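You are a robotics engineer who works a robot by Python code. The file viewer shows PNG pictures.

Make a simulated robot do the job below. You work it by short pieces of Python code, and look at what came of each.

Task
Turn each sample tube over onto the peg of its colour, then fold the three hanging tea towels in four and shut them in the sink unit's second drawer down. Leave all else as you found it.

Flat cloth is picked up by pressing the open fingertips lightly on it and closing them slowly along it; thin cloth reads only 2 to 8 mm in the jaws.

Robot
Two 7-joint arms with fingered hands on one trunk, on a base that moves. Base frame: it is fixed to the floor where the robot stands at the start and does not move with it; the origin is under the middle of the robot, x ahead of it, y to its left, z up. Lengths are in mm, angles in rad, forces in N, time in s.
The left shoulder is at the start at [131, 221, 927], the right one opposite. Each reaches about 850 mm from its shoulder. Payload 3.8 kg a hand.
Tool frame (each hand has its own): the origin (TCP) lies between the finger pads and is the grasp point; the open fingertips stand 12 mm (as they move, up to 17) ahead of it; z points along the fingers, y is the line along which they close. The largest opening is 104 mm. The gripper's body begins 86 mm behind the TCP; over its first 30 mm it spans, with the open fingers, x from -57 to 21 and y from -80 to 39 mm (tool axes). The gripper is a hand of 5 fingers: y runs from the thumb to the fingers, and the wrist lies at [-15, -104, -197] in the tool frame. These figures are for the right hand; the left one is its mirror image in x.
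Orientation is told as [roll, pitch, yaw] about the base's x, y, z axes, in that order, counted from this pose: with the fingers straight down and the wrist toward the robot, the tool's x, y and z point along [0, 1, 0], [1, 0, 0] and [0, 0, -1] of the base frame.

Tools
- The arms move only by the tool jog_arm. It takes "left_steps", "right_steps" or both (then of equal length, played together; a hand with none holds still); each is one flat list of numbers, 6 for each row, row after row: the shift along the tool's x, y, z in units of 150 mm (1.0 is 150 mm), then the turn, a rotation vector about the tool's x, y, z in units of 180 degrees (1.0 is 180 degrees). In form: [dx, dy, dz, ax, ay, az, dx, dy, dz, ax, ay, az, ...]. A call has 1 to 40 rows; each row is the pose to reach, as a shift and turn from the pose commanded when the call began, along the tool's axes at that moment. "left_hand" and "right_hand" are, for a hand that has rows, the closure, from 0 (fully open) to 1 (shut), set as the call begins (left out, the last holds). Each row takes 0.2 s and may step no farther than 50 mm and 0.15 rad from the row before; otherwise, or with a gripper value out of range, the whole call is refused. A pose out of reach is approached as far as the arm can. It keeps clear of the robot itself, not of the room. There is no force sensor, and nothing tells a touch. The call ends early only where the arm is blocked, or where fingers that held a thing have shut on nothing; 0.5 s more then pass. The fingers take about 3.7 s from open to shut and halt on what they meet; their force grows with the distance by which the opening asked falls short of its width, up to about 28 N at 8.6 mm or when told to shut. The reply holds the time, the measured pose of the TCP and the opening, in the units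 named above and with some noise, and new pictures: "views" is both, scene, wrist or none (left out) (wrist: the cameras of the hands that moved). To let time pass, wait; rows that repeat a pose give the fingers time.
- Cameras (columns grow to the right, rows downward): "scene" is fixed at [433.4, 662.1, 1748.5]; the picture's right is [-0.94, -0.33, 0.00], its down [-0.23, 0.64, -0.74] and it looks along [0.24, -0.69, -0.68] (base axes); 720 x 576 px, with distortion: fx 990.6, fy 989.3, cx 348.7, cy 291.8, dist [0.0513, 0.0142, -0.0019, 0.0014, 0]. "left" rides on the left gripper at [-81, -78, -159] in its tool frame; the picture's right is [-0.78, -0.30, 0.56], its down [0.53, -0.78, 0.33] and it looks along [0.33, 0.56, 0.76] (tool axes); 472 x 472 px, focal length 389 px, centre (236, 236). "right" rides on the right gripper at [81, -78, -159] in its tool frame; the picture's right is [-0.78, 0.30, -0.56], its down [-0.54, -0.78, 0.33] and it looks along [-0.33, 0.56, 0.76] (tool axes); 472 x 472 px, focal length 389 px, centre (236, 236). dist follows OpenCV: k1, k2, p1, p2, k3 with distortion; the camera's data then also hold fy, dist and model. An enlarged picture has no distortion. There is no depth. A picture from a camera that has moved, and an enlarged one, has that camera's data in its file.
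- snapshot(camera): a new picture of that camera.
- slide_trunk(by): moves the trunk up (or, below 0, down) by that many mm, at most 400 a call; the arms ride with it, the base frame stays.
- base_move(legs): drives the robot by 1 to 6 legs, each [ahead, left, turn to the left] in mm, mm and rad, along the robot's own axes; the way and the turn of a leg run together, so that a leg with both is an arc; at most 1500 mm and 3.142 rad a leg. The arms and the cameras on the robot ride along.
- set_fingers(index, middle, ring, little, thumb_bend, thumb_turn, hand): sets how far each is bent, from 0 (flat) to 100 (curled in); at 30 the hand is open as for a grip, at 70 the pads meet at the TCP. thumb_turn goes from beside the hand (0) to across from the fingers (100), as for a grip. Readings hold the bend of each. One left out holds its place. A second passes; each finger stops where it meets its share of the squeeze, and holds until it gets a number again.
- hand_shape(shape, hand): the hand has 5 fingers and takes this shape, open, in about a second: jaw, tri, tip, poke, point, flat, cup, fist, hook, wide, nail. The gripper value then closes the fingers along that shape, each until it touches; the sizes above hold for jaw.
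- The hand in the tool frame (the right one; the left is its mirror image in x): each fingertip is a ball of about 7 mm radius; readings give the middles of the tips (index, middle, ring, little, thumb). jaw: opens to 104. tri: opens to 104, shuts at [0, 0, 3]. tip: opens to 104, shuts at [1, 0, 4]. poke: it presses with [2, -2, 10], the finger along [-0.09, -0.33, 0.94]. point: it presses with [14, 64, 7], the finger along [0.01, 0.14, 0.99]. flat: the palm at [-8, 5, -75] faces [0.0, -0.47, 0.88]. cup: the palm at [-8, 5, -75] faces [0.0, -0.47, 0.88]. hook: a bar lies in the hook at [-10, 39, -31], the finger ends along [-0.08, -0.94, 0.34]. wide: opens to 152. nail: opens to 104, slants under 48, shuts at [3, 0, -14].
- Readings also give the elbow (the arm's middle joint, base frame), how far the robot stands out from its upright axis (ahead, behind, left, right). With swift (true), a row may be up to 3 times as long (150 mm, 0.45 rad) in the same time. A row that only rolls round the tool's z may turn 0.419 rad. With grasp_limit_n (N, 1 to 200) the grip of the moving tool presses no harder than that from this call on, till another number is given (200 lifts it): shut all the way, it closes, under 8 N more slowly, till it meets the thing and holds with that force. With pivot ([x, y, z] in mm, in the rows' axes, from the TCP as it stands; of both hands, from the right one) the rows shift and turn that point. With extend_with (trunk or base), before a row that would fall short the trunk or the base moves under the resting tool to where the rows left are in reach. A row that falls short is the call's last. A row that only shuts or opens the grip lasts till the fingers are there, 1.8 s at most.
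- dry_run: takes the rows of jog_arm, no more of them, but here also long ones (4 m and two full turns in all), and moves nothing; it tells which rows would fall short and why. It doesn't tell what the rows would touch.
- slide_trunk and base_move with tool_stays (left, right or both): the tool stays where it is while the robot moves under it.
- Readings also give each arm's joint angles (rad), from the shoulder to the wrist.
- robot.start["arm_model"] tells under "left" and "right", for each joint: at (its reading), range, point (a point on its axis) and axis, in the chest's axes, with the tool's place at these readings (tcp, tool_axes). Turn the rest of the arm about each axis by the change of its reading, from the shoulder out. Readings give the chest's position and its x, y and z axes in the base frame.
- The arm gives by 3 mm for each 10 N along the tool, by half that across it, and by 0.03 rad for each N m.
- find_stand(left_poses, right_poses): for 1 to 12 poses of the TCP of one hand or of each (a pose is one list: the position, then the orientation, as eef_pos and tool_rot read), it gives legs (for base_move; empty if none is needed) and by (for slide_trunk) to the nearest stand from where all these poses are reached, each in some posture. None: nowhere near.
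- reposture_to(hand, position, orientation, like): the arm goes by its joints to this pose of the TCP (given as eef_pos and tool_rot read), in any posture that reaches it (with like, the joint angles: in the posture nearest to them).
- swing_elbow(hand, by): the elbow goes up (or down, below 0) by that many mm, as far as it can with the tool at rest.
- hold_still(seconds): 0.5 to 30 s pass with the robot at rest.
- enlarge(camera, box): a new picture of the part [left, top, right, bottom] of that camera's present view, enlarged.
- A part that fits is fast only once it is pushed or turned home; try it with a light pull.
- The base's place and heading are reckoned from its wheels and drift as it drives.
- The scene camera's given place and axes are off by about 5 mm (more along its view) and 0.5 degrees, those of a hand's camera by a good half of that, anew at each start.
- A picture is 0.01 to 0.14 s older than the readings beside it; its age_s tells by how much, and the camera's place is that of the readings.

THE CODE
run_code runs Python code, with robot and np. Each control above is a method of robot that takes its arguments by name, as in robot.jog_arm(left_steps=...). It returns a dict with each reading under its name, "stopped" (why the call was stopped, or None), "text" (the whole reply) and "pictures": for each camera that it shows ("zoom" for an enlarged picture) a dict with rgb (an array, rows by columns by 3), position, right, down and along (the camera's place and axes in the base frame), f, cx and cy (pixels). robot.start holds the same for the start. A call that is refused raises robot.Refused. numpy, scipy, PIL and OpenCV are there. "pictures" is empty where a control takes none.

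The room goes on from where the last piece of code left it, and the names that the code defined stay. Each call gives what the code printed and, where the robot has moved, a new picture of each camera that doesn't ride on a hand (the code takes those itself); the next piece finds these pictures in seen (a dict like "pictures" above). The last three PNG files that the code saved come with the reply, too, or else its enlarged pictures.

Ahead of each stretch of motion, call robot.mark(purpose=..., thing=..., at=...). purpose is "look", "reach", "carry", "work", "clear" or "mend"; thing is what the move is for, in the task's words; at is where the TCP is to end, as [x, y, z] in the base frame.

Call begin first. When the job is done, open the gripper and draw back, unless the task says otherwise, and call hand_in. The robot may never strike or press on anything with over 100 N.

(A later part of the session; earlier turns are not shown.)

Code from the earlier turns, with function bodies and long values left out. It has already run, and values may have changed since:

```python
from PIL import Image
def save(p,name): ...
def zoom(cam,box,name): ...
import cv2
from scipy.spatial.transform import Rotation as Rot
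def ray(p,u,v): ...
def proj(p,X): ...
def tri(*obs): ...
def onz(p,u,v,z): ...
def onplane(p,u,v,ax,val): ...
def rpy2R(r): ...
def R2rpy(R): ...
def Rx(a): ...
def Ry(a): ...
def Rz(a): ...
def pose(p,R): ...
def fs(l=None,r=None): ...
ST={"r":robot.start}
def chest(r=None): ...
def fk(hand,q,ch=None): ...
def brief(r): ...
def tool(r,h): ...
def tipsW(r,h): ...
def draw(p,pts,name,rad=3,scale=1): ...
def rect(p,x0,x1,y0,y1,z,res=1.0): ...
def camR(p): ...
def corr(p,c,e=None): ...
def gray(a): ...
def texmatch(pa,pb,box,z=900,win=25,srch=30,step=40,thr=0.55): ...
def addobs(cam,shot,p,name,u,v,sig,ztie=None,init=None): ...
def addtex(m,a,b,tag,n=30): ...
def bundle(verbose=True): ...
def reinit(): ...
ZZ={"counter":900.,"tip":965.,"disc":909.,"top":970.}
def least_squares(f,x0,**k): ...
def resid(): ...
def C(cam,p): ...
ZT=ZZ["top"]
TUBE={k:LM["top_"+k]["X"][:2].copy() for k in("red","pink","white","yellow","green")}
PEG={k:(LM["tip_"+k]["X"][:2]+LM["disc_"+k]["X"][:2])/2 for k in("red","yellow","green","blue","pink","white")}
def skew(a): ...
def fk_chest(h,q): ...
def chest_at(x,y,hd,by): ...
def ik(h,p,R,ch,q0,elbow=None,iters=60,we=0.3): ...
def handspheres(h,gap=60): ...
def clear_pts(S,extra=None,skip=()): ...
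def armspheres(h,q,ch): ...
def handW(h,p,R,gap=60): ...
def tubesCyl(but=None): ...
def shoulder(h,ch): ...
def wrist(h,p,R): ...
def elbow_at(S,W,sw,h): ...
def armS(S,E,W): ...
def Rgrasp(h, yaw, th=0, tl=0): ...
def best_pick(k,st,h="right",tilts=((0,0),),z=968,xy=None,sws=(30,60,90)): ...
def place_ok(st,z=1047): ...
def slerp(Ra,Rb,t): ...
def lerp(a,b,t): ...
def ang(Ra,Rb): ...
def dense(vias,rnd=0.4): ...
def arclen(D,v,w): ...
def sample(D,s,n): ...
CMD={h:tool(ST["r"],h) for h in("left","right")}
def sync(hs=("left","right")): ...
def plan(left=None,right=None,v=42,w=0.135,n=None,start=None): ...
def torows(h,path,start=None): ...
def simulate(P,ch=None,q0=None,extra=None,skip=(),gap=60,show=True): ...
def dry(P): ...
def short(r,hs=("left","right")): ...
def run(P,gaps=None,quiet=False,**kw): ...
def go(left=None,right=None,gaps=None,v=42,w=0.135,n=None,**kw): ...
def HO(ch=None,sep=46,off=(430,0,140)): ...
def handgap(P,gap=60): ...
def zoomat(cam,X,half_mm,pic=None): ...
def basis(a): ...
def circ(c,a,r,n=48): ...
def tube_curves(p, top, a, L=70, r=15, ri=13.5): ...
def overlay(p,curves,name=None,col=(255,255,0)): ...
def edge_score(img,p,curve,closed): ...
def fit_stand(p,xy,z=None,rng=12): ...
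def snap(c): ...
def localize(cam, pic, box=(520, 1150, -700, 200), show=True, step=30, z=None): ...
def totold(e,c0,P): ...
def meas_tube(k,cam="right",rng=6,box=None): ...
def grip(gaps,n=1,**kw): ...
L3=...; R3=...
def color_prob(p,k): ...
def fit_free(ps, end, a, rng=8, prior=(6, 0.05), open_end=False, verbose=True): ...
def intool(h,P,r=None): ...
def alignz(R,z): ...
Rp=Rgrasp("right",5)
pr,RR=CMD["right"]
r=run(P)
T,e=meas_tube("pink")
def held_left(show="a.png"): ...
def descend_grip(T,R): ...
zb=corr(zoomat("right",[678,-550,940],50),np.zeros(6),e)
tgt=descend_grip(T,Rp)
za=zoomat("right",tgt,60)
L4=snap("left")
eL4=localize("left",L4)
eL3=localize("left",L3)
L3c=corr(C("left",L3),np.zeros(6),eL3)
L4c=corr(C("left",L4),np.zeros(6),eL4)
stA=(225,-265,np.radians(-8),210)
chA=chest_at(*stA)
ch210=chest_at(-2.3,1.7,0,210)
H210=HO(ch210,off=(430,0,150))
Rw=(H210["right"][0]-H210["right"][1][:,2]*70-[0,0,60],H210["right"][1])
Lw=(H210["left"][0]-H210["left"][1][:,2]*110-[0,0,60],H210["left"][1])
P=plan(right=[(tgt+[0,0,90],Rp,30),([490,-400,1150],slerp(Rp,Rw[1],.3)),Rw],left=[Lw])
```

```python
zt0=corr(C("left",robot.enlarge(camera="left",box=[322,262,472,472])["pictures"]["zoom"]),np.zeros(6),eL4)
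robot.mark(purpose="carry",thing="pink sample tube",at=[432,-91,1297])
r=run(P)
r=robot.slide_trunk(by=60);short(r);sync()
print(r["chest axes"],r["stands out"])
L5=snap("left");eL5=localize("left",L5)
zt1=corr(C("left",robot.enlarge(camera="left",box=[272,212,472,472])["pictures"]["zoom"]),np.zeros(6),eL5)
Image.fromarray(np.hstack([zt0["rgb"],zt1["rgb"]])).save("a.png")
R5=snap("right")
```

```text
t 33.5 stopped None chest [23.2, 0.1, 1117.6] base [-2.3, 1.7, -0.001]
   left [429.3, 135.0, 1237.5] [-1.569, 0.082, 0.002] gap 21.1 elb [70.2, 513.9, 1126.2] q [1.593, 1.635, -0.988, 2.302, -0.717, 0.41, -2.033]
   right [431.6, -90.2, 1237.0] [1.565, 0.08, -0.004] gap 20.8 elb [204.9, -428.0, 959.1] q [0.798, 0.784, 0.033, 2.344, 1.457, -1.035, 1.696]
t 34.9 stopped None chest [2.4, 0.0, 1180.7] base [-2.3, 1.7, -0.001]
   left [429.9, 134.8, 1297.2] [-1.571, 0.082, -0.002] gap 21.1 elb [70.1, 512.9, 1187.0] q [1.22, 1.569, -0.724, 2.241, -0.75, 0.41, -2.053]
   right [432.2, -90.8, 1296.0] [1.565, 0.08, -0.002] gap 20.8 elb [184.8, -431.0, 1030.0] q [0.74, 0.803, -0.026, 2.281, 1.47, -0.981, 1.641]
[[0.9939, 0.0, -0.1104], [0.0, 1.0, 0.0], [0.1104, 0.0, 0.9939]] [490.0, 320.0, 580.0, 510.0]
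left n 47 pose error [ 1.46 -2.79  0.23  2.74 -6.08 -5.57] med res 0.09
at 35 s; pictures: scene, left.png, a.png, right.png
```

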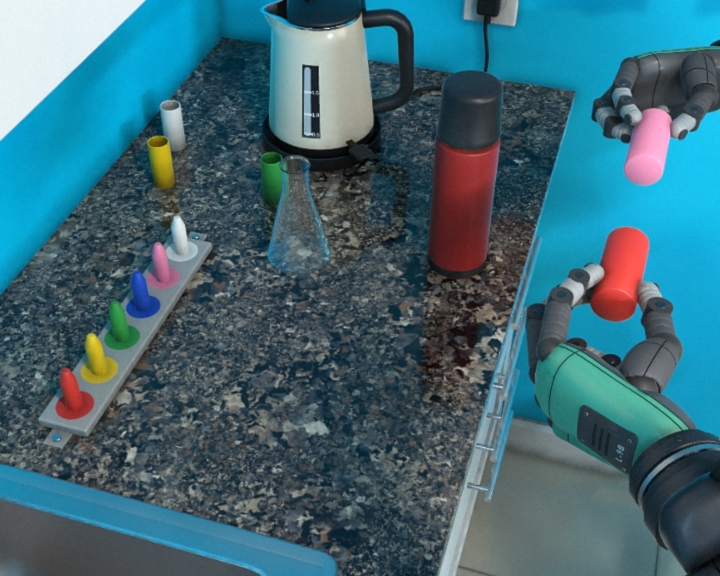

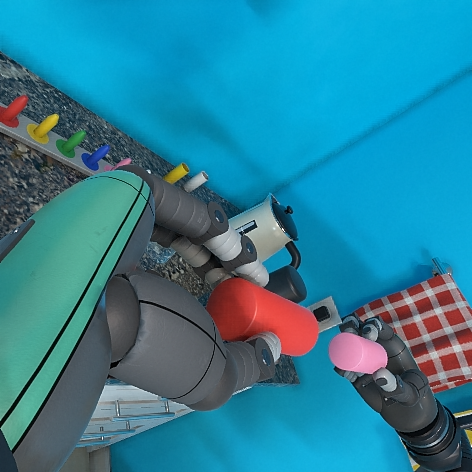

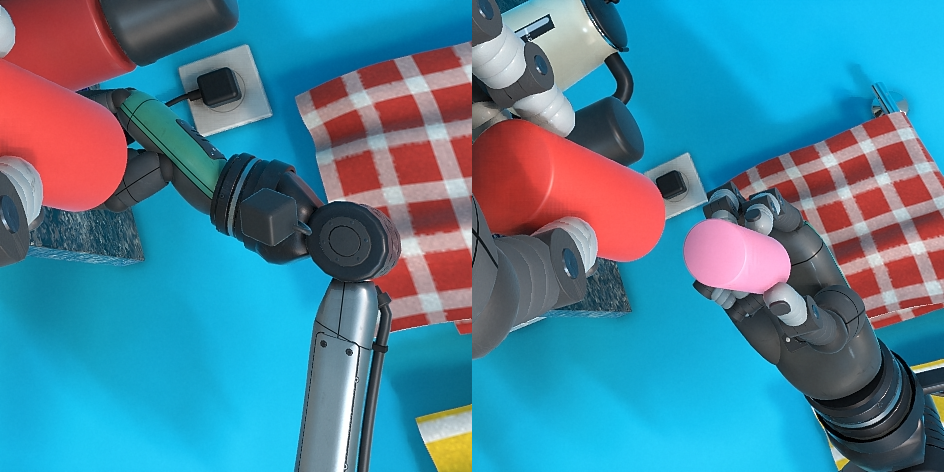

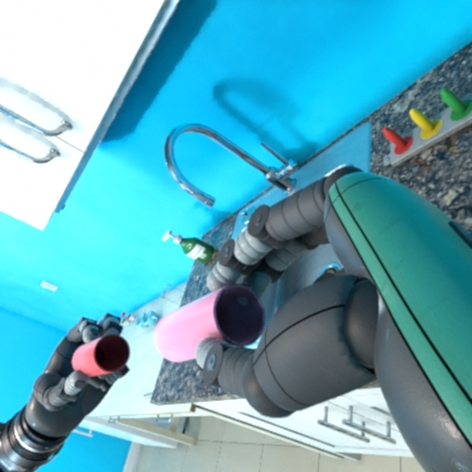

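```python
def recty(p,x0,x1,z0,z1,y,res=1.0):
    xs=np.arange(x1,x0,-res);zs=np.arange(z1,z0,-res);Z,X=np.meshgrid(zs,xs,indexing="ij")
    P=np.stack([X.ravel(),np.full(X.size,y),Z.ravel()],1);uv=proj(p,P).reshape(X.shape+(2,)).astype(np.float32)
    return cv2.remap(np.asarray(p["rgb"]).astype(np.uint8),uv[...,0],uv[...,1],cv2.INTER_CUBIC)
for y in range(-770,-640,10):
    A=recty(zt0,590,650,1190,1270,y);B=recty(zt1,590,650,1190,1270,y)
    A2=recty(L3c,440,520,1200,1265,y);B2=recty(zt1,440,520,1200,1265,y)
    print(y,[round(float(np.corrcoef(a[...,1].ravel(),b[...,1].ravel())[0,1]),2) for a,b in((A,B),(A2,B2))],end="; ")
Image.fromarray(np.hstack([recty(p,250,800,1000,1450,-720) for p in(zt0,zt1)])).save("a.png")
R5c=C("right",R5);R3c=C("right",R3)
print();print("wallcab",[onplane(R5c,44,230,0,x) for x in(800,830)],[onplane(R5c,160,0,0,x) for x in(800,830)])
print(tri((R5c,213,203),(R3c,159,163)))
```

```text
-770 [0.7, -0.03]; -760 [0.75, -0.01]; -750 [0.77, -0.0]; -740 [0.79, 0.01]; -730 [0.81, 0.01]; -720 [0.84, 0.01]; -710 [0.86, -0.0]; -700 [0.84, -0.02]; -690 [0.8, -0.03]; -680 [0.76, -0.04]; -670 [0.72, -0.05]; -660 [0.69, -0.06]; -650 [0.65, -0.07]; 
wallcab [array([ 800.  ,  798.64, 1404.22]), array([ 830.  ,  870.62, 1405.51])] [array([ 800.  ,   45.87, 1413.18]), array([ 830.  ,   66.24, 1415.08])]
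(array([ 879.07,  424.13, 1126.1 ]), [2.3, 2.3])
at 35 s; pictures: a.png
```

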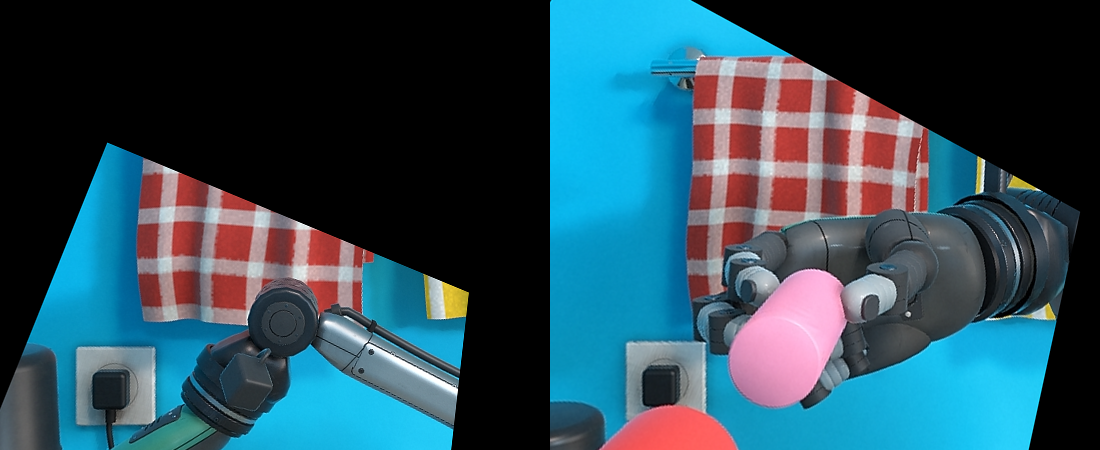

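```python
_cp=clear_pts
def clear_pts(S,extra=None,skip=()):
    best=_cp(S,extra,skip)
    for n,a,b in(("towels",S[:,1]+700,1120-S[:,2]),("wallcab",800-S[:,0],1400-S[:,2])):
        if n in skip: continue
        d=np.where((a>0)&(b>0),np.hypot(a,b),np.maximum(a,b))-S[:,3]
        if d.min()<best[0]:best=(round(float(d.min())),n+str(int(d.argmin())))
    return best
def moved_chest(dx,dy,hd,ch=None,b=None):
    c,Cc=ch or chest();bx,by_,bh=b or ST["r"]["robot x, y, heading"];R=Rz(hd-bh)
    return R@(c-[bx,by_,0])+[dx,dy,0],R@Cc
def swing_q(h,q,dz,ch):
    p,R,pts,_=fk(h,q,ch);z0=pts[3][2];q=np.array(q)
    for i in range(200):
        P_,R_,pts,axs=fk(h,q,ch);J=np.vstack([np.cross(axs,P_-pts).T/300,axs.T]);n=np.linalg.svd(J)[2][-1]
        Je=np.cross(axs,pts[3]-pts).T;Je[:,3:]=0;g=(Je@n)[2];rem=z0+dz-pts[3][2]
        if abs(rem)<1 or abs(g)<5:break
        q,_=ik(h,p,R,ch,q+n*np.clip(rem/g,-.04,.04),iters=5)
    return q
def placeR(k,ch): 
    S=shoulder("left",ch);return Rgrasp("left",np.degrees(np.arctan2(PEG[k][1]-S[1],PEG[k][0]-S[0]))+6)
def to_peg(k,cur,ch):
    R=placeR(k,ch);p,R0=cur;h=np.array([*PEG[k],1056.])
    m=np.array([(p[0]+h[0])/2-30,max(h[1]+40,-130),1230])
    return [(p-R0[:,2]*70,R0,30),(m,slerp(R0,R,.65)),(h+[-25,0,45],R),(h,R)]
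def from_peg(cur,H,back=95):
    p,R=cur;w=(H["left"][0]-H["left"][1][:,2]*back,H["left"][1])
    return [(p+[0,0,100],R,50),(np.array([(p[0]+w[0][0])/2,max(p[1]+40,-130),1230]),slerp(R,w[1],.45)),w]
def to_tube(k,cur,R,vias=()):
    p,R0=cur;h=np.array([*TUBE[k],1050.])
    return [(p-R0[:,2]*70,R0,30)]+[(np.array(v[:3],float),slerp(R0,R,v[3])) for v in vias]+[(h+[0,0,60],R),(h,R)]
def from_tube(cur,H,vias=()):
    p,R=cur;return [(p+[0,0,140],R,60)]+[(np.array(v[:3],float),slerp(R,H["right"][1],v[3])) for v in vias]+[H["right"]]
class Sim:
    def __init__(s,ch,q=None):
        s.ch=ch;s.q=dict(q or {h:np.array(ST["r"][h+"_joint angles"]) for h in CMD});s.cur={h:fk(h,s.q[h],ch)[:2] for h in s.q}
    def go(s,tag,gap=60,but=None,skip=(),**v):
        P=plan(start=s.cur,**v);print(tag,end=": ");s.q.update(simulate(P,s.ch,s.q,tubesCyl(but) if but!="all" else None,skip,gap));s.cur.update({h:P[h][-1] for h in P});return P
    def swing(s,h,dz): s.q[h]=swing_q(h,s.q[h],dz,s.ch);print("swing",h,fk(h,s.q[h],s.ch)[2][3].round(0),clear_pts(armspheres(h,s.q[h],s.ch)))
TUBE.pop("red");TUBE.pop("pink")
chA=moved_chest(225,-245,np.radians(-8));HA=HO(chA,off=(425,0,160));print(HA["right"][0])
s=Sim(chA);s.swing("right",-55)
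s.go("to red peg",left=to_peg("red",s.cur["left"],chA)[1:],right=[HA["right"]])
s.go("down",left=[([*PEG["red"],982],s.cur["left"][1])],skip=("counter",))
s.go("back",left=from_peg(s.cur["left"],HA));s.go("in",left=[HA["left"]])
Rb=Rgrasp("right",-10)
s.go("pink/blue",left=to_peg("pink",s.cur["left"],chA),right=to_tube("blue",s.cur["right"],Rb,[(660,-520,1230,.7)]))
s.go("down",left=[([*PEG["pink"],982],s.cur["left"][1])],right=[([*TUBE["blue"],968],Rb)],but="blue")
s.go("back",left=from_peg(s.cur["left"],HA),right=from_tube(s.cur["right"],HA,[(660,-500,1260,.4)]),but="blue");s.go("in",left=[HA["left"]])
Rg=Rgrasp("right",-10)
s.go("blue/green",left=to_peg("blue",s.cur["left"],chA),right=to_tube("green",s.cur["right"],Rg,[(800,-420,1250,.7),(890,-370,1170,1)]))
s.go("down",left=[([*PEG["blue"],982],s.cur["left"][1])],right=[([*TUBE["green"],968],Rg)],but="green")
```

```text
[ 662.09 -330.92 1292.8 ]
swing right [ 419. -585.  975.] (77, 'towels9')
to red peg: left 15 rows; hand (6, 'wallcab2', 9) arm (18, 'wallcab13', 10) err 0.0 jm 0.31 q [ 1.53  0.78 -1.01  1.01 -2.25  1.34 -2.61] elbow [ 548.  121. 1159.]
right 15 rows; hand (69, 'thermos24', 14) arm (78, 'towels9', 0) err 0.0 jm 0.23 q [ 0.82  0.22 -0.08  2.27  1.03 -1.37  1.63] elbow [ 435. -561.  978.]
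down: left 3 rows; hand (123, 'wallcab0', 0) arm (122, 'wallcab13', 0) err 0.0 jm 0.41 q [ 1.39  0.81 -1.03  1.05 -2.26  1.21 -2.55] elbow [ 539.  129. 1129.]
back: left 17 rows; hand (-9, 'wallcab2', 6) arm (12, 'wallcab13', 5) err 0.0 jm 0.29 q [ 0.97  1.41 -0.45  2.22 -1.08  0.48 -1.77] elbow [ 400.  241. 1158.]
in: left 4 rows; hand (76, 'thermos24', 3) arm (177, 'counter6', 3) err 0.0 jm 0.24 q [ 1.26  1.09 -0.73  2.27 -1.8   0.58 -1.13] elbow [ 480.  193. 1135.]
pink/blue: left 17 rows; hand (14, 'wallcab0', 11) arm (14, 'wallcab13', 11) err 0.0 jm 0.24 q [ 1.64  0.45 -1.21  0.95 -2.13  1.27 -2.6 ] elbow [ 586.   30. 1176.]
right 17 rows; hand (33, 'khandle14', 14) arm (-33, 'towels6', 11) err 0.0 jm 0.06 q [ 0.89  0.93 -0.43  2.17  0.89 -1.75  0.76] elbow [ 354. -717. 1064.]
down: left 4 rows; hand (59, 'counter15', 3) arm (116, 'wallcab13', 0) err 0.0 jm 0.42 q [ 1.52  0.48 -1.24  1.   -2.18  1.16 -2.54] elbow [ 582.   37. 1143.]
right 4 rows; hand (33, 'khandle14', 0) arm (-8, 'rwall6', 2) err 0.0 jm 0.29 q [ 0.66  0.99 -0.47  2.2   0.76 -1.54  0.8 ] elbow [ 317. -721. 1044.]
back: left 17 rows; hand (-9, 'wallcab2', 7) arm (8, 'wallcab13', 6) err 0.0 jm 0.29 q [ 0.96  1.41 -0.44  2.22 -1.09  0.49 -1.76] elbow [ 401.  241. 1157.]
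right 17 rows; hand (33, 'khandle14', 0) arm (-31, 'towels6', 6) err 0.0 jm 0.06 q [ 0.82  0.23 -0.08  2.27  1.04 -1.36  1.64] elbow [ 434. -564.  979.]
in: left 4 rows; hand (76, 'thermos24', 3) arm (176, 'counter6', 3) err 0.0 jm 0.24 q [ 1.26  1.09 -0.72  2.27 -1.8   0.58 -1.13] elbow [ 481.  193. 1134.]
blue/green: left 17 rows; hand (15, 'wallcab2', 11) arm (17, 'wallcab13', 11) err 0.0 jm 0.24 q [ 1.6   0.56 -1.15  1.02 -2.17  1.31 -2.58] elbow [ 577.   61. 1168.]
right 17 rows; hand (-7, 'wallcab2', 11) arm (-3, 'wallcab13', 12) err 0.0 jm 0.24 q [ 1.53  0.1  -1.    0.97  0.66 -1.44  0.73] elbow [ 527. -515. 1147.]
down: left 4 rows; hand (59, 'counter15', 3) arm (116, 'wallcab13', 0) err 0.0 jm 0.43 q [ 1.48  0.59 -1.18  1.06 -2.22  1.19 -2.52] elbow [ 571.   68. 1136.]
right 4 rows; hand (22, 'kettle6', 0) arm (36, 'thermos10', 1) err 0.0 jm 0.51 q [ 1.39  0.13 -1.05  1.01  0.61 -1.33  0.79] elbow [ 518. -522. 1106.]
at 35 s; pictures: none, as the robot has not moved
```

```python
def to_peg(k,cur,ch,first=True):
    R=placeR(k,ch);p,R0=cur;h=np.array([*PEG[k],1056.])
    m=np.array([790,max(h[1]+40,-90),1150])
    return ([(p-R0[:,2]*70,R0,30)] if first else [])+[(m,slerp(R0,R,.7)),(h+[-35,0,30],R),(h,R)]
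def from_peg(cur,H,back=95):
    p,R=cur;w=(H["left"][0]-H["left"][1][:,2]*back,H["left"][1])
    return [(p+[0,0,75],R,35),(np.array([790,max(p[1]+40,-90),1150]),slerp(R,w[1],.35)),w]
for (y,hd) in((-120,-20),):
  chA=moved_chest(225,y,np.radians(hd));HA=HO(chA,off=(430,0,160));print(HA["right"][0],shoulder("left",chA),shoulder("right",chA))
  s=Sim(chA);print("arrive",[clear_pts(armspheres(h,s.q[h],chA)) for h in s.q],[clear_pts(handW(h,*s.cur[h])) for h in s.q])
  s.go("to red peg",left=to_peg("red",s.cur["left"],chA,False),right=[HA["right"]])
  s.go("down",left=[([*PEG["red"],982],s.cur["left"][1])],skip=("counter",))
  s.go("back",left=from_peg(s.cur["left"],HA));s.go("in",left=[HA["left"]])
  Rb=Rgrasp("right",-25)
  s.go("pink/blue",left=to_peg("pink",s.cur["left"],chA),right=to_tube("blue",s.cur["right"],Rb,[(620,-480,1230,.7)]))
  s.go("down",left=[([*PEG["pink"],982],s.cur["left"][1])],right=[([*TUBE["blue"],968],Rb)],but="blue")
  s.go("back",left=from_peg(s.cur["left"],HA),right=from_tube(s.cur["right"],HA,[(620,-470,1260,.4)]),but="blue");s.go("in",left=[HA["left"]])
  s.go("blue",left=to_peg("blue",s.cur["left"],chA))
```

```text
[ 639.34 -296.61 1292.25] [ 341.21   71.12 1176.33] [ 190.46 -344.37 1176.33]
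arrive [(147, 'wallcab13'), (90, 'towels6')] [(104, 'wallcab2'), (71, 'thermos24')]
to red peg: left 15 rows; hand (53, 'wallcab2', 8) arm (54, 'wallcab13', 10) err 0.0 jm 0.29 q [ 1.29  0.94 -0.73  1.35 -2.33  1.49 -2.52] elbow [ 589.  220. 1125.]
right 15 rows; hand (60, 'thermos22', 14) arm (90, 'towels6', 0) err 0.0 jm 0.23 q [ 0.92  0.68 -0.3   2.26  1.21 -0.97  1.83] elbow [ 305. -575. 1037.]
down: left 3 rows; hand (123, 'wallcab0', 0) arm (122, 'wallcab13', 0) err 0.0 jm 0.5 q [ 1.13  0.97 -0.75  1.39 -2.35  1.34 -2.46] elbow [ 576.  230. 1100.]
back: left 16 rows; hand (50, 'wallcab2', 6) arm (61, 'wallcab13', 5) err 0.0 jm 0.31 q [ 1.02  1.4  -0.5   2.21 -1.09  0.48 -1.77] elbow [ 501.  317. 1158.]
in: left 4 rows; hand (79, 'thermos24', 3) arm (144, 'wallcab13', 0) err 0.0 jm 0.26 q [ 1.29  1.09 -0.77  2.26 -1.79  0.56 -1.14] elbow [ 567.  255. 1138.]
pink/blue: left 16 rows; hand (51, 'wallcab0', 11) arm (51, 'wallcab13', 11) err 0.0 jm 0.26 q [ 1.6   0.54 -1.16  1.07 -2.17  1.31 -2.56] elbow [ 633.  101. 1167.]
right 16 rows; hand (37, 'khandle14', 14) arm (27, 'towels6', 6) err 0.0 jm 0.26 q [ 1.26  0.94 -0.85  1.85  0.95 -1.54  0.77] elbow [ 284. -616. 1117.]
down: left 4 rows; hand (59, 'counter15', 3) arm (116, 'wallcab13', 0) err 0.0 jm 0.45 q [ 1.48  0.57 -1.19  1.11 -2.22  1.2  -2.5 ] elbow [ 629.  110. 1135.]
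right 4 rows; hand (37, 'khandle14', 0) arm (32, 'towels6', 0) err 0.0 jm 0.49 q [ 1.11  0.98 -0.91  1.87  0.84 -1.37  0.83] elbow [ 264. -616. 1093.]
back: left 17 rows; hand (55, 'wallcab2', 8) arm (58, 'wallcab13', 6) err 0.0 jm 0.31 q [ 1.07  1.41 -0.56  2.21 -1.06  0.47 -1.79] elbow [ 500.  318. 1162.]
right 17 rows; hand (37, 'khandle14', 0) arm (30, 'towels6', 6) err 0.0 jm 0.26 q [ 0.93  0.71 -0.31  2.26  1.22 -0.95  1.84] elbow [ 302. -580. 1042.]
in: left 4 rows; hand (79, 'thermos24', 3) arm (144, 'wallcab13', 0) err 0.0 jm 0.26 q [ 1.33  1.11 -0.8   2.26 -1.79  0.54 -1.13] elbow [ 565.  258. 1144.]
blue: left 16 rows; hand (52, 'wallcab0', 11) arm (51, 'wallcab13', 11) err 0.0 jm 0.26 q [ 1.56  0.68 -1.12  1.19 -2.19  1.36 -2.51] elbow [ 626.  142. 1160.]
at 35 s; pictures: none, as the robot has not moved
```

```python
def leg_to(x,y,hd):
    bx,by_,bh=ST["r"]["robot x, y, heading"];d=(Rz(-bh)@[x-bx,y-by_,0])[:2];t=hd-bh
    V=np.eye(2) if abs(t)<1e-4 else np.array([[np.sin(t),-(1-np.cos(t))],[1-np.cos(t),np.sin(t)]])/t
    a=np.linalg.solve(V,d);return [float(a[0]),float(a[1]),float(t)]
robot.mark(purpose="carry",thing="red sample tube",at=[962,73,982])
lg=leg_to(220,-105,np.radians(-20));print(lg)
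r=robot.base_move(legs=[lg]);short(r);sync();print(r["stands out"])
L6=snap("left");R6=snap("right");eL=localize("left",L6);eR=localize("right",R6)
```

```text
[238.6872814346176, -66.69442148845631, -0.3480658503988659]
t 37.7 stopped None chest [223.6, -110.6, 1180.6] base [220.6, -111.4, -0.364]
   left [671.2, -134.9, 1297.4] [-1.571, 0.082, -0.361] gap 21.1 elb [466.0, 345.9, 1187.0] q [1.222, 1.569, -0.724, 2.241, -0.752, 0.41, -2.049]
   right [593.8, -346.7, 1296.6] [1.565, 0.08, -0.361] gap 20.8 elb [243.1, -578.1, 1030.2] q [0.744, 0.803, -0.026, 2.281, 1.47, -0.983, 1.642]
[490.0, 380.0, 580.0, 510.0]
left n 13 pose error [-0.85  3.79 -0.3  -1.04 -2.62  0.36] med res 0.22
right n 20 pose error [-0.56  7.52 -6.27  7.34 11.79  4.33] med res 0.13
at 38 s; pictures: scene, left.png, right.png
```

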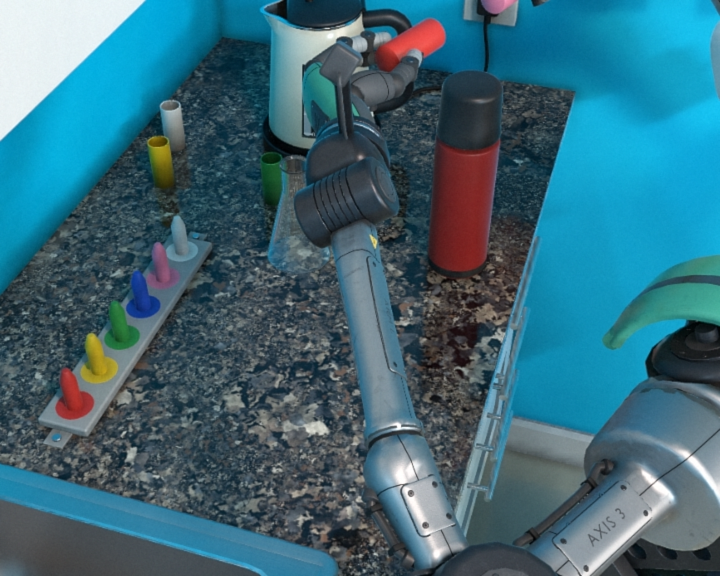

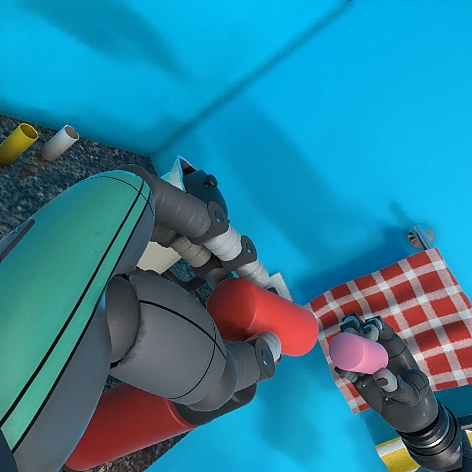

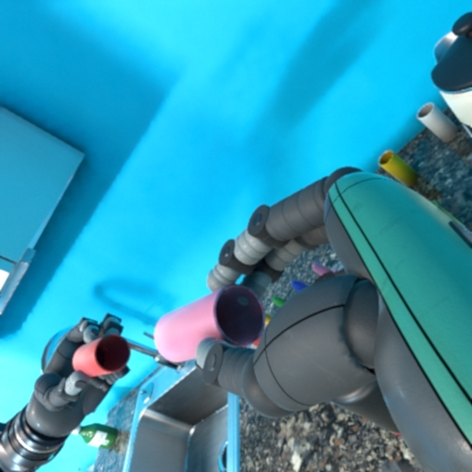

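```python
print("wall cupboard corner",onplane(C("right",R6),85,153,0,1150))
ch=chest();HA=HO(ch,off=(430,0,160))
P=plan(left=to_peg("red",CMD["left"],ch,False),right=[HA["right"]]);simulate(P,extra=tubesCyl(),gap=30);o=dry(P)
robot.mark(purpose="carry",thing="red sample tube",at=[962,73,982])
r=run(P)
def meas_place(k,scene=True):
    pic=robot.snapshot(camera="left")["pictures"]["left"];x,y=PEG[k]
    e=localize("left",pic,(640,1150,y-380,min(200,y+300)),step=25);c0=C("left",pic)["position"];Re=Rot.from_rotvec(e[3:]*1e-3).as_matrix()
    pl,RL=tool(ST["r"],"left");m0=pl+RL@[0,-2.5,59];mw=c0+e[:3]+Re@(m0-c0);aw=Re@RL[:,2]
    zl=corr(zoomat("left",m0-15*RL[:,2],65,pic),np.zeros(6),e);zs=zoomat("scene",mw-10*aw,65)
    c1,a1=fit_free([zl],mw,aw,rng=6,prior=(4,.06))
    c,a=fit_free([zl,zs],c1,a1,rng=2,prior=(5,.06)) if scene else (c1,a1)
    tip=np.array([x,y,ZZ["tip"]]);pc=[circ(tip,[0,0,1],3,10),circ([x,y,ZZ["disc"]],[0,0,1],9.5,20),circ([x,y,ZZ["disc"]],[0,0,1],21,30)]
    A=overlay(zl,tube_curves(zl,c,a,ri=0)+pc);B=overlay(zs,tube_curves(zs,c,a,ri=0)+pc)
    Image.fromarray(np.hstack([A,cv2.resize(B,(587,472))])).save("a.png")
    print("mouth: left only",c1,a1,"both",c,a,"peg tip",tip,"tool",intool("left",totold(e,c0,c)),RL.T@Re.T@a)
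    return dict(mouth=intool("left",totold(e,c0,c)),axis=RL.T@Re.T@a,tip=totold(e,c0,tip),disc=totold(e,c0,[x,y,ZZ["disc"]]))
M=meas_place("red")
```

```text
wall cupboard corner [1150.      5.19 1407.98]
left 15 rows; hand (53, 'wallcab2', 8) arm (54, 'wallcab13', 10) err 0.0 jm 0.29 q [ 1.31  0.93 -0.76  1.34 -2.32  1.48 -2.52] elbow [ 590.  226. 1128.]
right 15 rows; hand (60, 'thermos22', 13) arm (99, 'towels6', 1) err 0.0 jm 0.23 q [ 0.92  0.68 -0.3   2.26  1.21 -0.97  1.83] elbow [ 295. -564. 1036.]
DRY: every row is in reach
t 41.2 stopped None chest [222.2, -109.9, 1181.1] base [220.4, -111.3, -0.364]
   left [960.0, 74.0, 1056.7] [0.0, 0.002, 0.091] gap 21.8 elb [588.0, 230.1, 1132.9] q [1.339, 0.951, -0.81, 1.339, -2.293, 1.463, -2.508]
   right [631.0, -288.4, 1292.4] [1.573, 0.108, -0.359] gap 22.4 elb [294.2, -562.1, 1036.1] q [0.911, 0.682, -0.293, 2.258, 1.213, -0.969, 1.822]
left n 18 pose error [-5.05  3.82  1.61  1.11  1.83  5.82] med res 0.22
mouth: left only [953.49  80.7  997.76] [-0.   -0.02 -1.  ] both [ 952.42   79.08 1001.76] [ 0.01 -0.02 -1.  ] peg tip [961.72  72.87 976.51] tool [ 0.77 -1.45 56.52] [-0.03  0.02  1.  ]
at 41 s; pictures: scene, a.png
```

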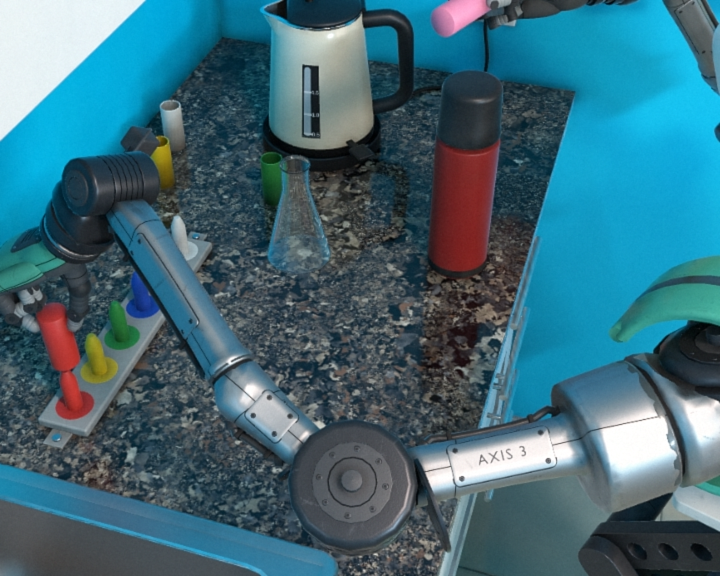

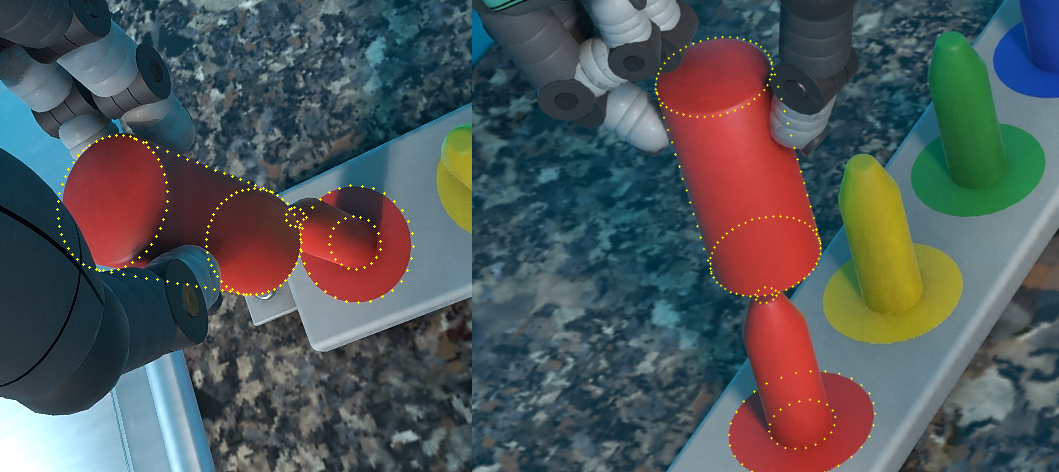

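```python
def place_vias(M,above=3):
    R0=CMD["left"][1];a=R0@M["axis"];d=M["disc"]-M["tip"];d/=np.linalg.norm(d)
    v=np.cross(a,d);R=Rot.from_rotvec(v).as_matrix()@R0
    return [(M["tip"]-d*9-R@M["mouth"],R,5),(M["disc"]-d*above-R@M["mouth"],R)]
V=place_vias(M);print([v[0] for v in V])
r=go(left=V,v=13)
print("left gap",r["left_finger_gap"])
def look_peg(k,name="a.png"):
    X=[*PEG[k],955];zs=zoomat("scene",X,65);zl=zoomat("left",X,70)
    Image.fromarray(np.hstack([zl["rgb"],cv2.resize(overlay(zs,tube_curves(zs,[*PEG[k],ZZ["disc"]+70],[0,0,1],ri=0)),(587,472))])).save(name)
look_peg("red")
```

```text
[array([ 970.12,   66.44, 1040.41]), array([970.23,  66.37, 979.33])]
t 43.4 stopped None chest [222.4, -109.8, 1181.1] base [220.4, -111.3, -0.364]
   left [969.1, 67.0, 980.0] [0.019, 0.008, 0.089] gap 19.2 elb [585.0, 226.0, 1110.0] q [1.229, 0.932, -0.866, 1.307, -2.335, 1.323, -2.459]
left gap 19.2
at 43 s; pictures: scene, a.png
```

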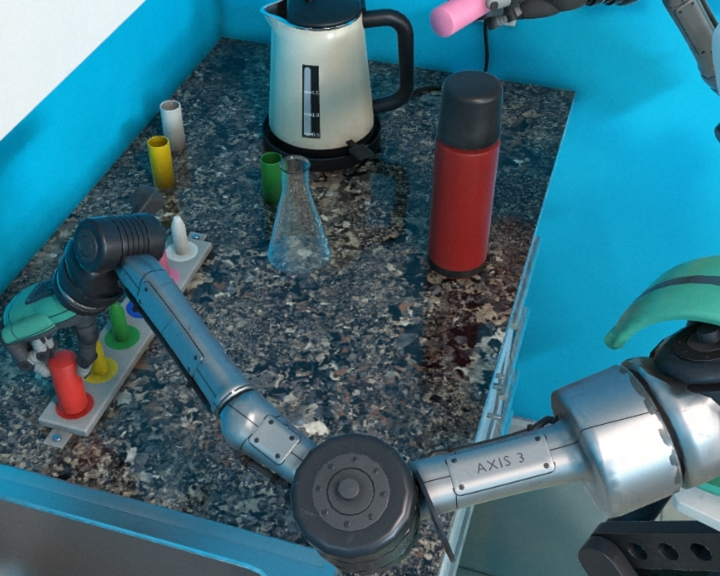

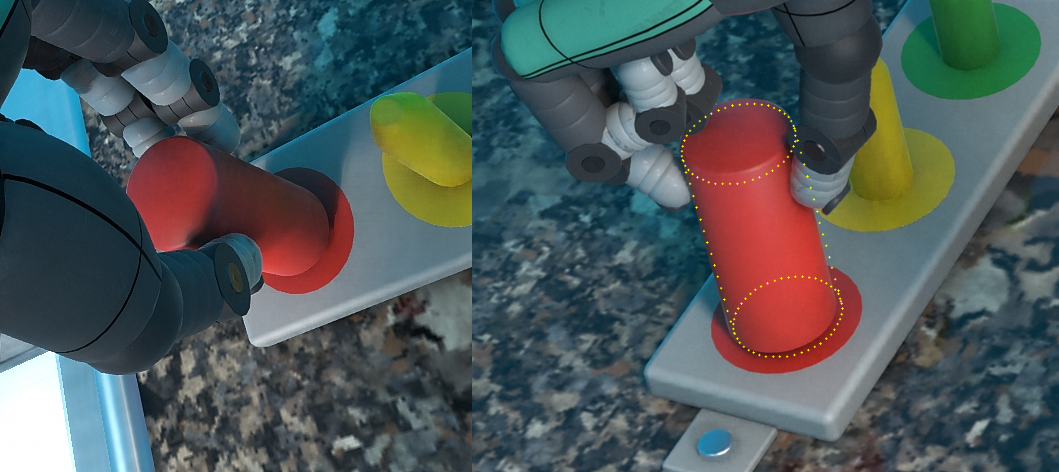

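```python
robot.mark(purpose="clear",thing="red sample tube",at=[969,67,1055])
r=grip({"left":58})
robot.mark(purpose="reach",thing="pink sample tube",at=[float(x) for x in HA["left"][0]])
r=go(left=from_peg(CMD["left"],HA,back=70))
def meas_handover(prior_off=np.zeros(3)):
    pr,RR=tool(ST["r"],"right");a0=RR[:,2];end0=pr+RR@[0,-2.5,59]
    zr=zoomat("right",end0-35*a0,55);cr,ar=fit_free([zr],end0,a0,rng=4,prior=(3,.05))
    zl=zoomat("left",cr+prior_off-30*a0,58);cl,al=fit_free([zl],cr+prior_off,ar,rng=12,prior=(7,.04))
    Image.fromarray(np.hstack([overlay(zl,tube_curves(zl,cl,al,ri=0)),overlay(zr,tube_curves(zr,cr,ar,ri=0))])).save("a.png")
    print("end by right",cr,ar,"(tool",intool("right",cr),") by left",cl,al,"diff",cl-cr)
    v=zl["position"]-cl;v/=np.linalg.norm(v);a=al+ar
    return cl+2.0*v,a/np.linalg.norm(a)
end,a=meas_handover()
zs=zoomat("scene",[*PEG["red"],955],65);save(zs,"b.png")
```

```text
t 44.9 None {'left': (58.2, [[-9.0, 36.0, 3.0], [9.0, 36.0, 4.0], [-0.0, -37.0, 2.0]])}
t 48.6 stopped None chest [222.7, -109.9, 1179.9] base [220.4, -111.3, -0.364]
   left [671.1, -179.2, 1292.5] [-1.573, 0.112, -0.363] gap 58.2 elb [516.1, 314.9, 1152.9] q [1.147, 1.332, -0.62, 2.229, -1.274, 0.48, -1.593]
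end by right [ 651.95 -229.86 1289.89] [ 0.35  0.94 -0.02] (tool [-2.37 -0.97 61.97] ) by left [ 650.05 -229.53 1284.59] [ 0.34  0.94 -0.01] diff [-1.9   0.33 -5.3 ]
at 49 s; pictures: scene, a.png, b.png
```

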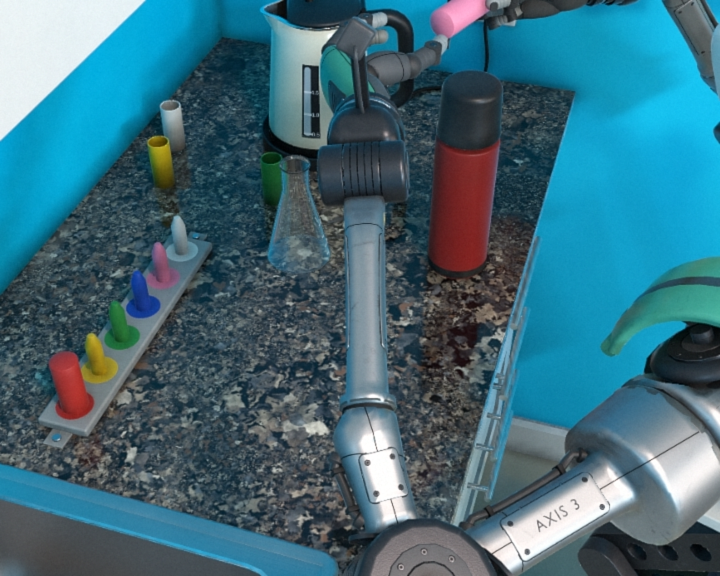

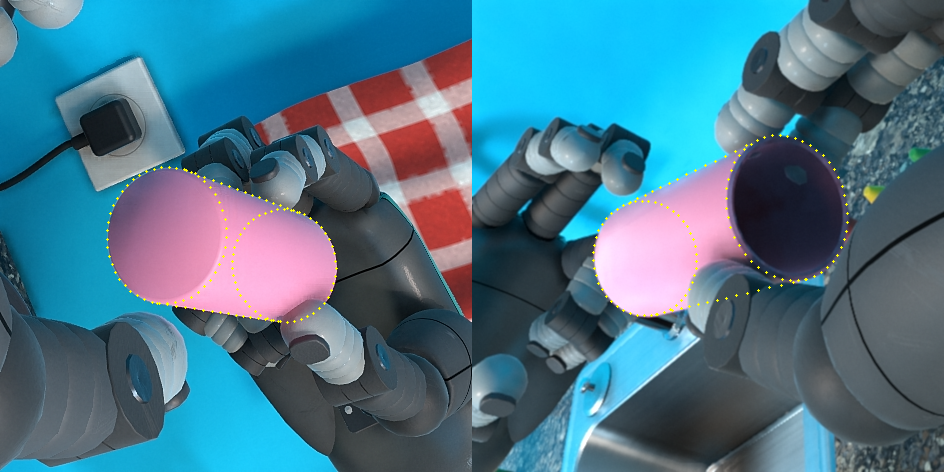

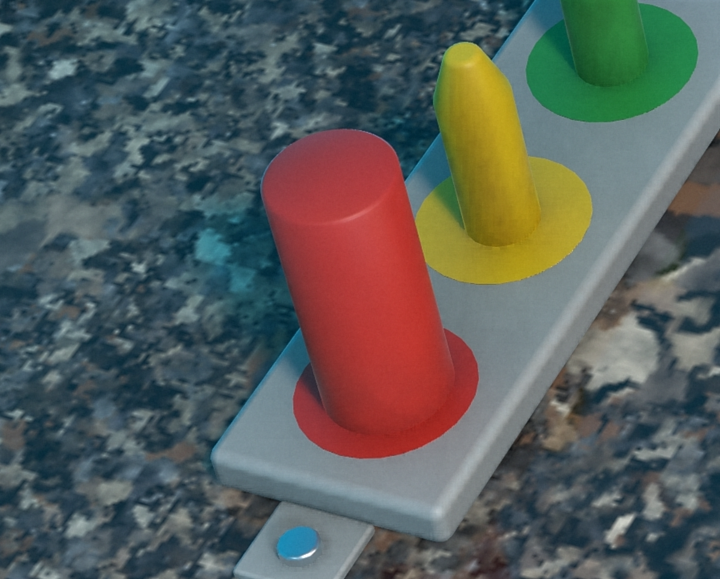

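```python
def take(end,a,H):
    Rl=alignz(H["left"][1],-a);tl=end+Rl@[0,3,12]
    r=go(left=[(tl-Rl[:,2]*35,Rl),(tl,Rl)],v=25,quiet=True)
    r=grip({"left":0},grasp_limit_n=10)
    return r
r=take(end,a,HA)
Rb=Rgrasp("right",-25)
P=plan(left=to_peg("pink",CMD["left"],chest()),right=to_tube("blue",CMD["right"],Rb,[(620,-480,1230,.7)]));simulate(P,extra=tubesCyl());o=dry(P)
zl=zoomat("left",end-25*a,60);save(zl,"a.png")
```

```text
t 52.3 None {'left': (19.2, [[-9.0, 13.0, 5.0], [8.0, 16.0, 4.0], [-1.0, -22.0, 3.0]])}
left 16 rows; hand (51, 'wallcab0', 11) arm (51, 'wallcab13', 11) err 0.0 jm 0.24 q [ 1.62  0.51 -1.16  1.01 -2.17  1.3  -2.58] elbow [ 630.  100. 1169.]
right 16 rows; hand (37, 'khandle14', 14) arm (41, 'towels6', 6) err 0.0 jm 0.26 q [ 1.28  0.92 -0.85  1.79  0.94 -1.52  0.73] elbow [ 280. -601. 1117.]
DRY: every row is in reach
at 52 s; pictures: scene, a.png
```

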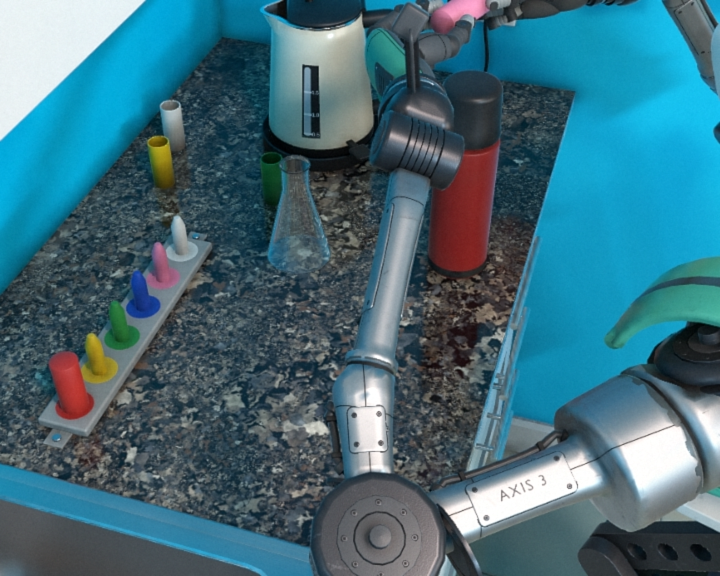

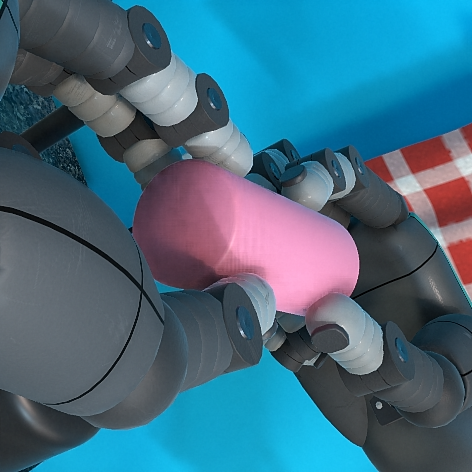

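```python
robot.mark(purpose="clear",thing="pink sample tube",at=[float(x) for x in CMD["right"][0]])
r=grip({"right":56})
robot.mark(purpose="carry",thing="pink sample tube",at=[967,-150,982])
r=run(P)
M=meas_place("pink")
T,e=meas_tube("blue")
```

```text
t 54.0 None {'right': (56.3, [[8.0, 35.0, 4.0], [-8.0, 35.0, 4.0], [-0.0, -37.0, 3.0]])}
t 57.9 stopped None chest [222.7, -109.9, 1179.9] base [220.4, -111.2, -0.364]
   left [966.3, -148.9, 1056.3] [0.0, -0.003, -0.246] gap 18.2 elb [630.0, 102.9, 1169.2] q [1.613, 0.52, -1.166, 1.028, -2.168, 1.302, -2.571]
   right [670.2, -545.1, 1050.7] [0.0, -0.002, -0.434] gap 56.3 elb [279.8, -601.1, 1115.9] q [1.269, 0.916, -0.841, 1.792, 0.941, -1.531, 0.73]
left n 35 pose error [-2.99  4.96  2.33  4.5   2.25  7.34] med res 0.12
mouth: left only [ 962.1  -139.76  998.89] [ 0.01  0.03 -1.  ] both [ 961.16 -140.34  999.61] [ 0.01  0.02 -1.  ] peg tip [ 967.59 -149.94  976.51] tool [ 1.58 -1.83 59.08] [0.02 0.   1.  ]
right n 19 pose error [-3.88  4.16 -6.49  3.89 -0.19 -2.01] med res 0.25
blue in map [ 670.76 -545.29] was [ 670.63 -546.03] told [ 674.82 -550.24  986.79]
at 58 s; pictures: scene, a.png, m.png
```

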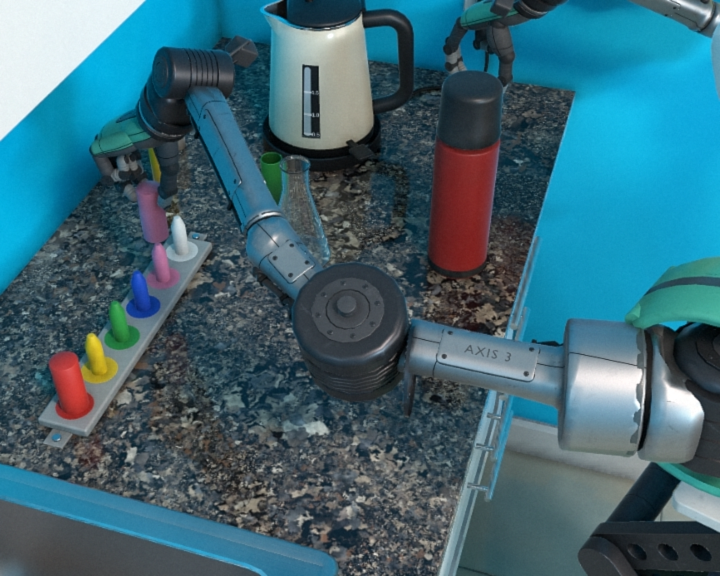

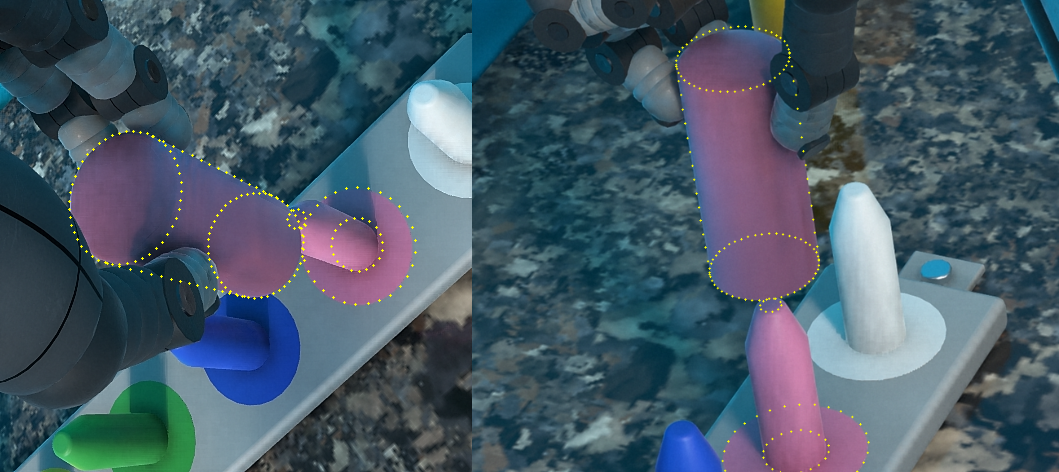

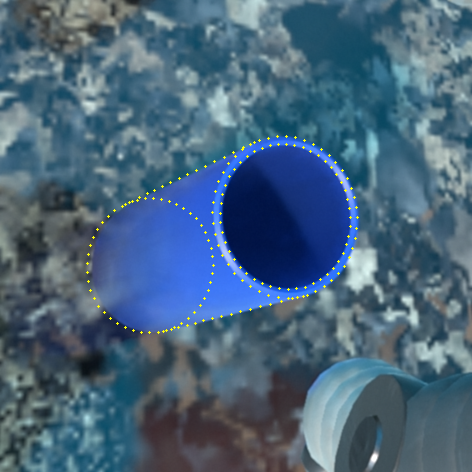

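```python
tgt=T+Rb@[0,2.5,12]
r=go(left=place_vias(M),right=[(tgt+[0,0,40],Rb),(tgt,Rb)],v=13)
look_peg("pink");za=zoomat("right",tgt,60);save(za,"b.png")
```

```text
t 60.0 stopped None chest [222.8, -110.0, 1179.9] base [220.4, -111.2, -0.364]
   left [972.6, -156.7, 981.5] [-0.021, -0.005, -0.246] gap 18.6 elb [627.9, 102.1, 1138.0] q [1.501, 0.515, -1.201, 1.007, -2.196, 1.159, -2.531]
   right [677.0, -550.7, 975.5] [0.0, 0.0, -0.436] gap 56.3 elb [266.0, -599.1, 1090.0] q [1.126, 0.934, -0.88, 1.784, 0.852, -1.374, 0.756]
at 60 s; pictures: scene, a.png, b.png
```

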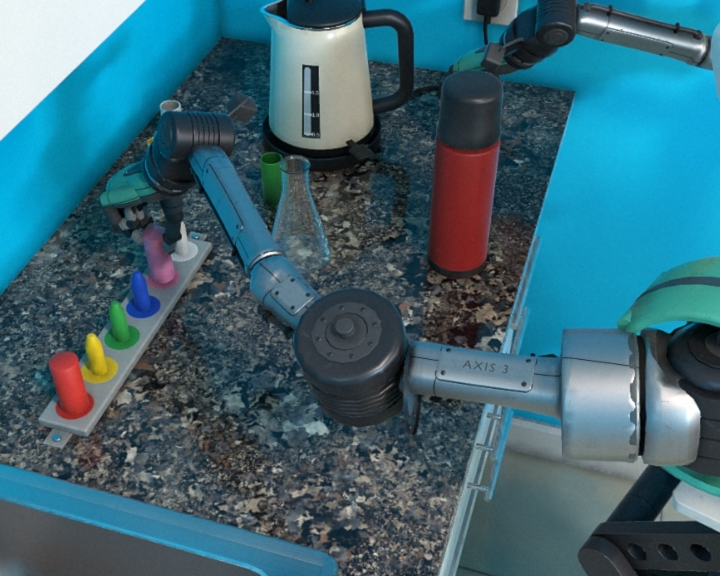

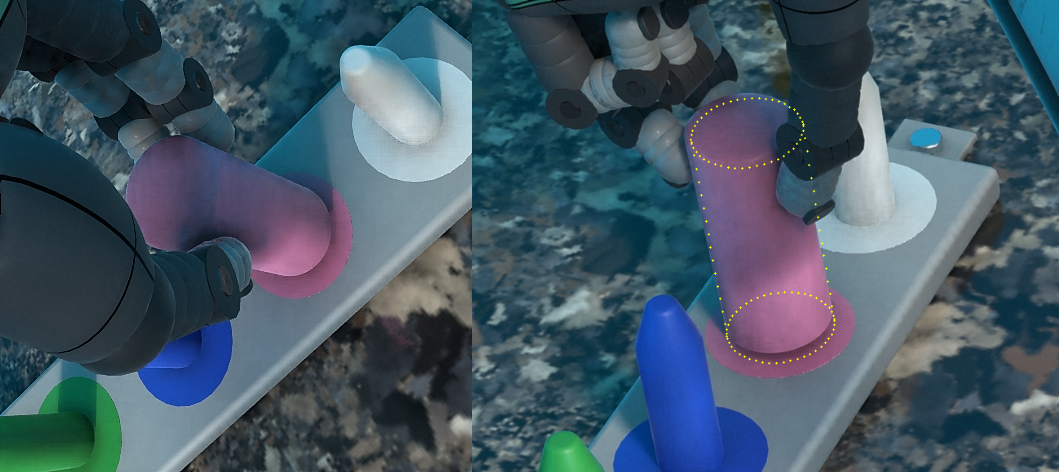

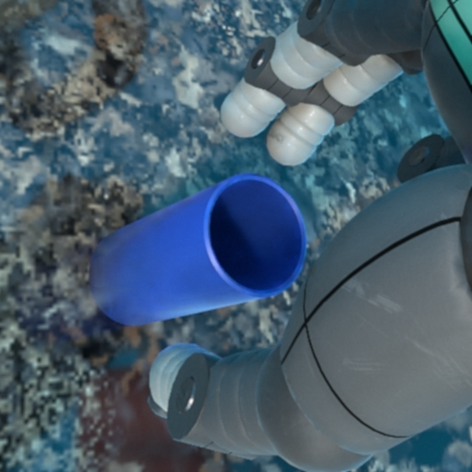

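```python
r=grip({"left":56,"right":0},grasp_limit_n=10)
TUBE.pop("blue")
if 15<r["right_finger_gap"]<28:
    P=plan(left=from_peg(CMD["left"],HA,back=70),right=from_tube(CMD["right"],HA,[(620,-470,1260,.4)]));simulate(P,extra=tubesCyl());print(handgap(P))
    robot.mark(purpose="carry",thing="blue sample tube",at=[float(x) for x in HA["right"][0]])
    r=run(P)
    end,a=meas_handover(np.array([-2,0,-5]))
    zs=zoomat("scene",[*PEG["pink"],955],65);save(zs,"b.png")
```

```text
t 62.3 None {'left': (56.6, [[-9.0, 35.0, 5.0], [9.0, 35.0, 4.0], [-0.0, -35.0, 3.0]]), 'right': (22.4, [[8.0, 18.0, 4.0], [-9.0, 18.0, 4.0], [1.0, -19.0, 3.0]])}
left 17 rows; hand (56, 'wallcab2', 7) arm (59, 'wallcab13', 6) err 0.0 jm 0.29 q [ 1.13  1.32 -0.6   2.22 -1.3   0.49 -1.58] elbow [ 519.  313. 1150.]
right 17 rows; hand (33, 'khandle14', 0) arm (47, 'towels6', 7) err 0.0 jm 0.26 q [ 0.91  0.66 -0.28  2.25  1.21 -0.99  1.81] elbow [ 298. -559. 1032.]
(90, 16)
t 66.2 stopped None chest [222.5, -109.9, 1180.4] base [220.4, -111.3, -0.364]
   left [671.8, -179.3, 1292.4] [-1.574, 0.112, -0.358] gap 56.6 elb [516.1, 315.0, 1153.0] q [1.141, 1.332, -0.616, 2.232, -1.29, 0.476, -1.58]
   right [631.1, -288.1, 1292.6] [1.574, 0.112, -0.356] gap 21.4 elb [296.0, -561.1, 1034.1] q [0.913, 0.672, -0.29, 2.255, 1.216, -0.979, 1.819]
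end by right [ 651.85 -231.47 1293.38] [0.35 0.94 0.  ] (tool [ 0.55 -0.38 60.32] ) by left [ 650.13 -231.41 1287.79] [0.34 0.94 0.01] diff [-1.72  0.06 -5.59]
at 66 s; pictures: scene, a.png, b.png
```

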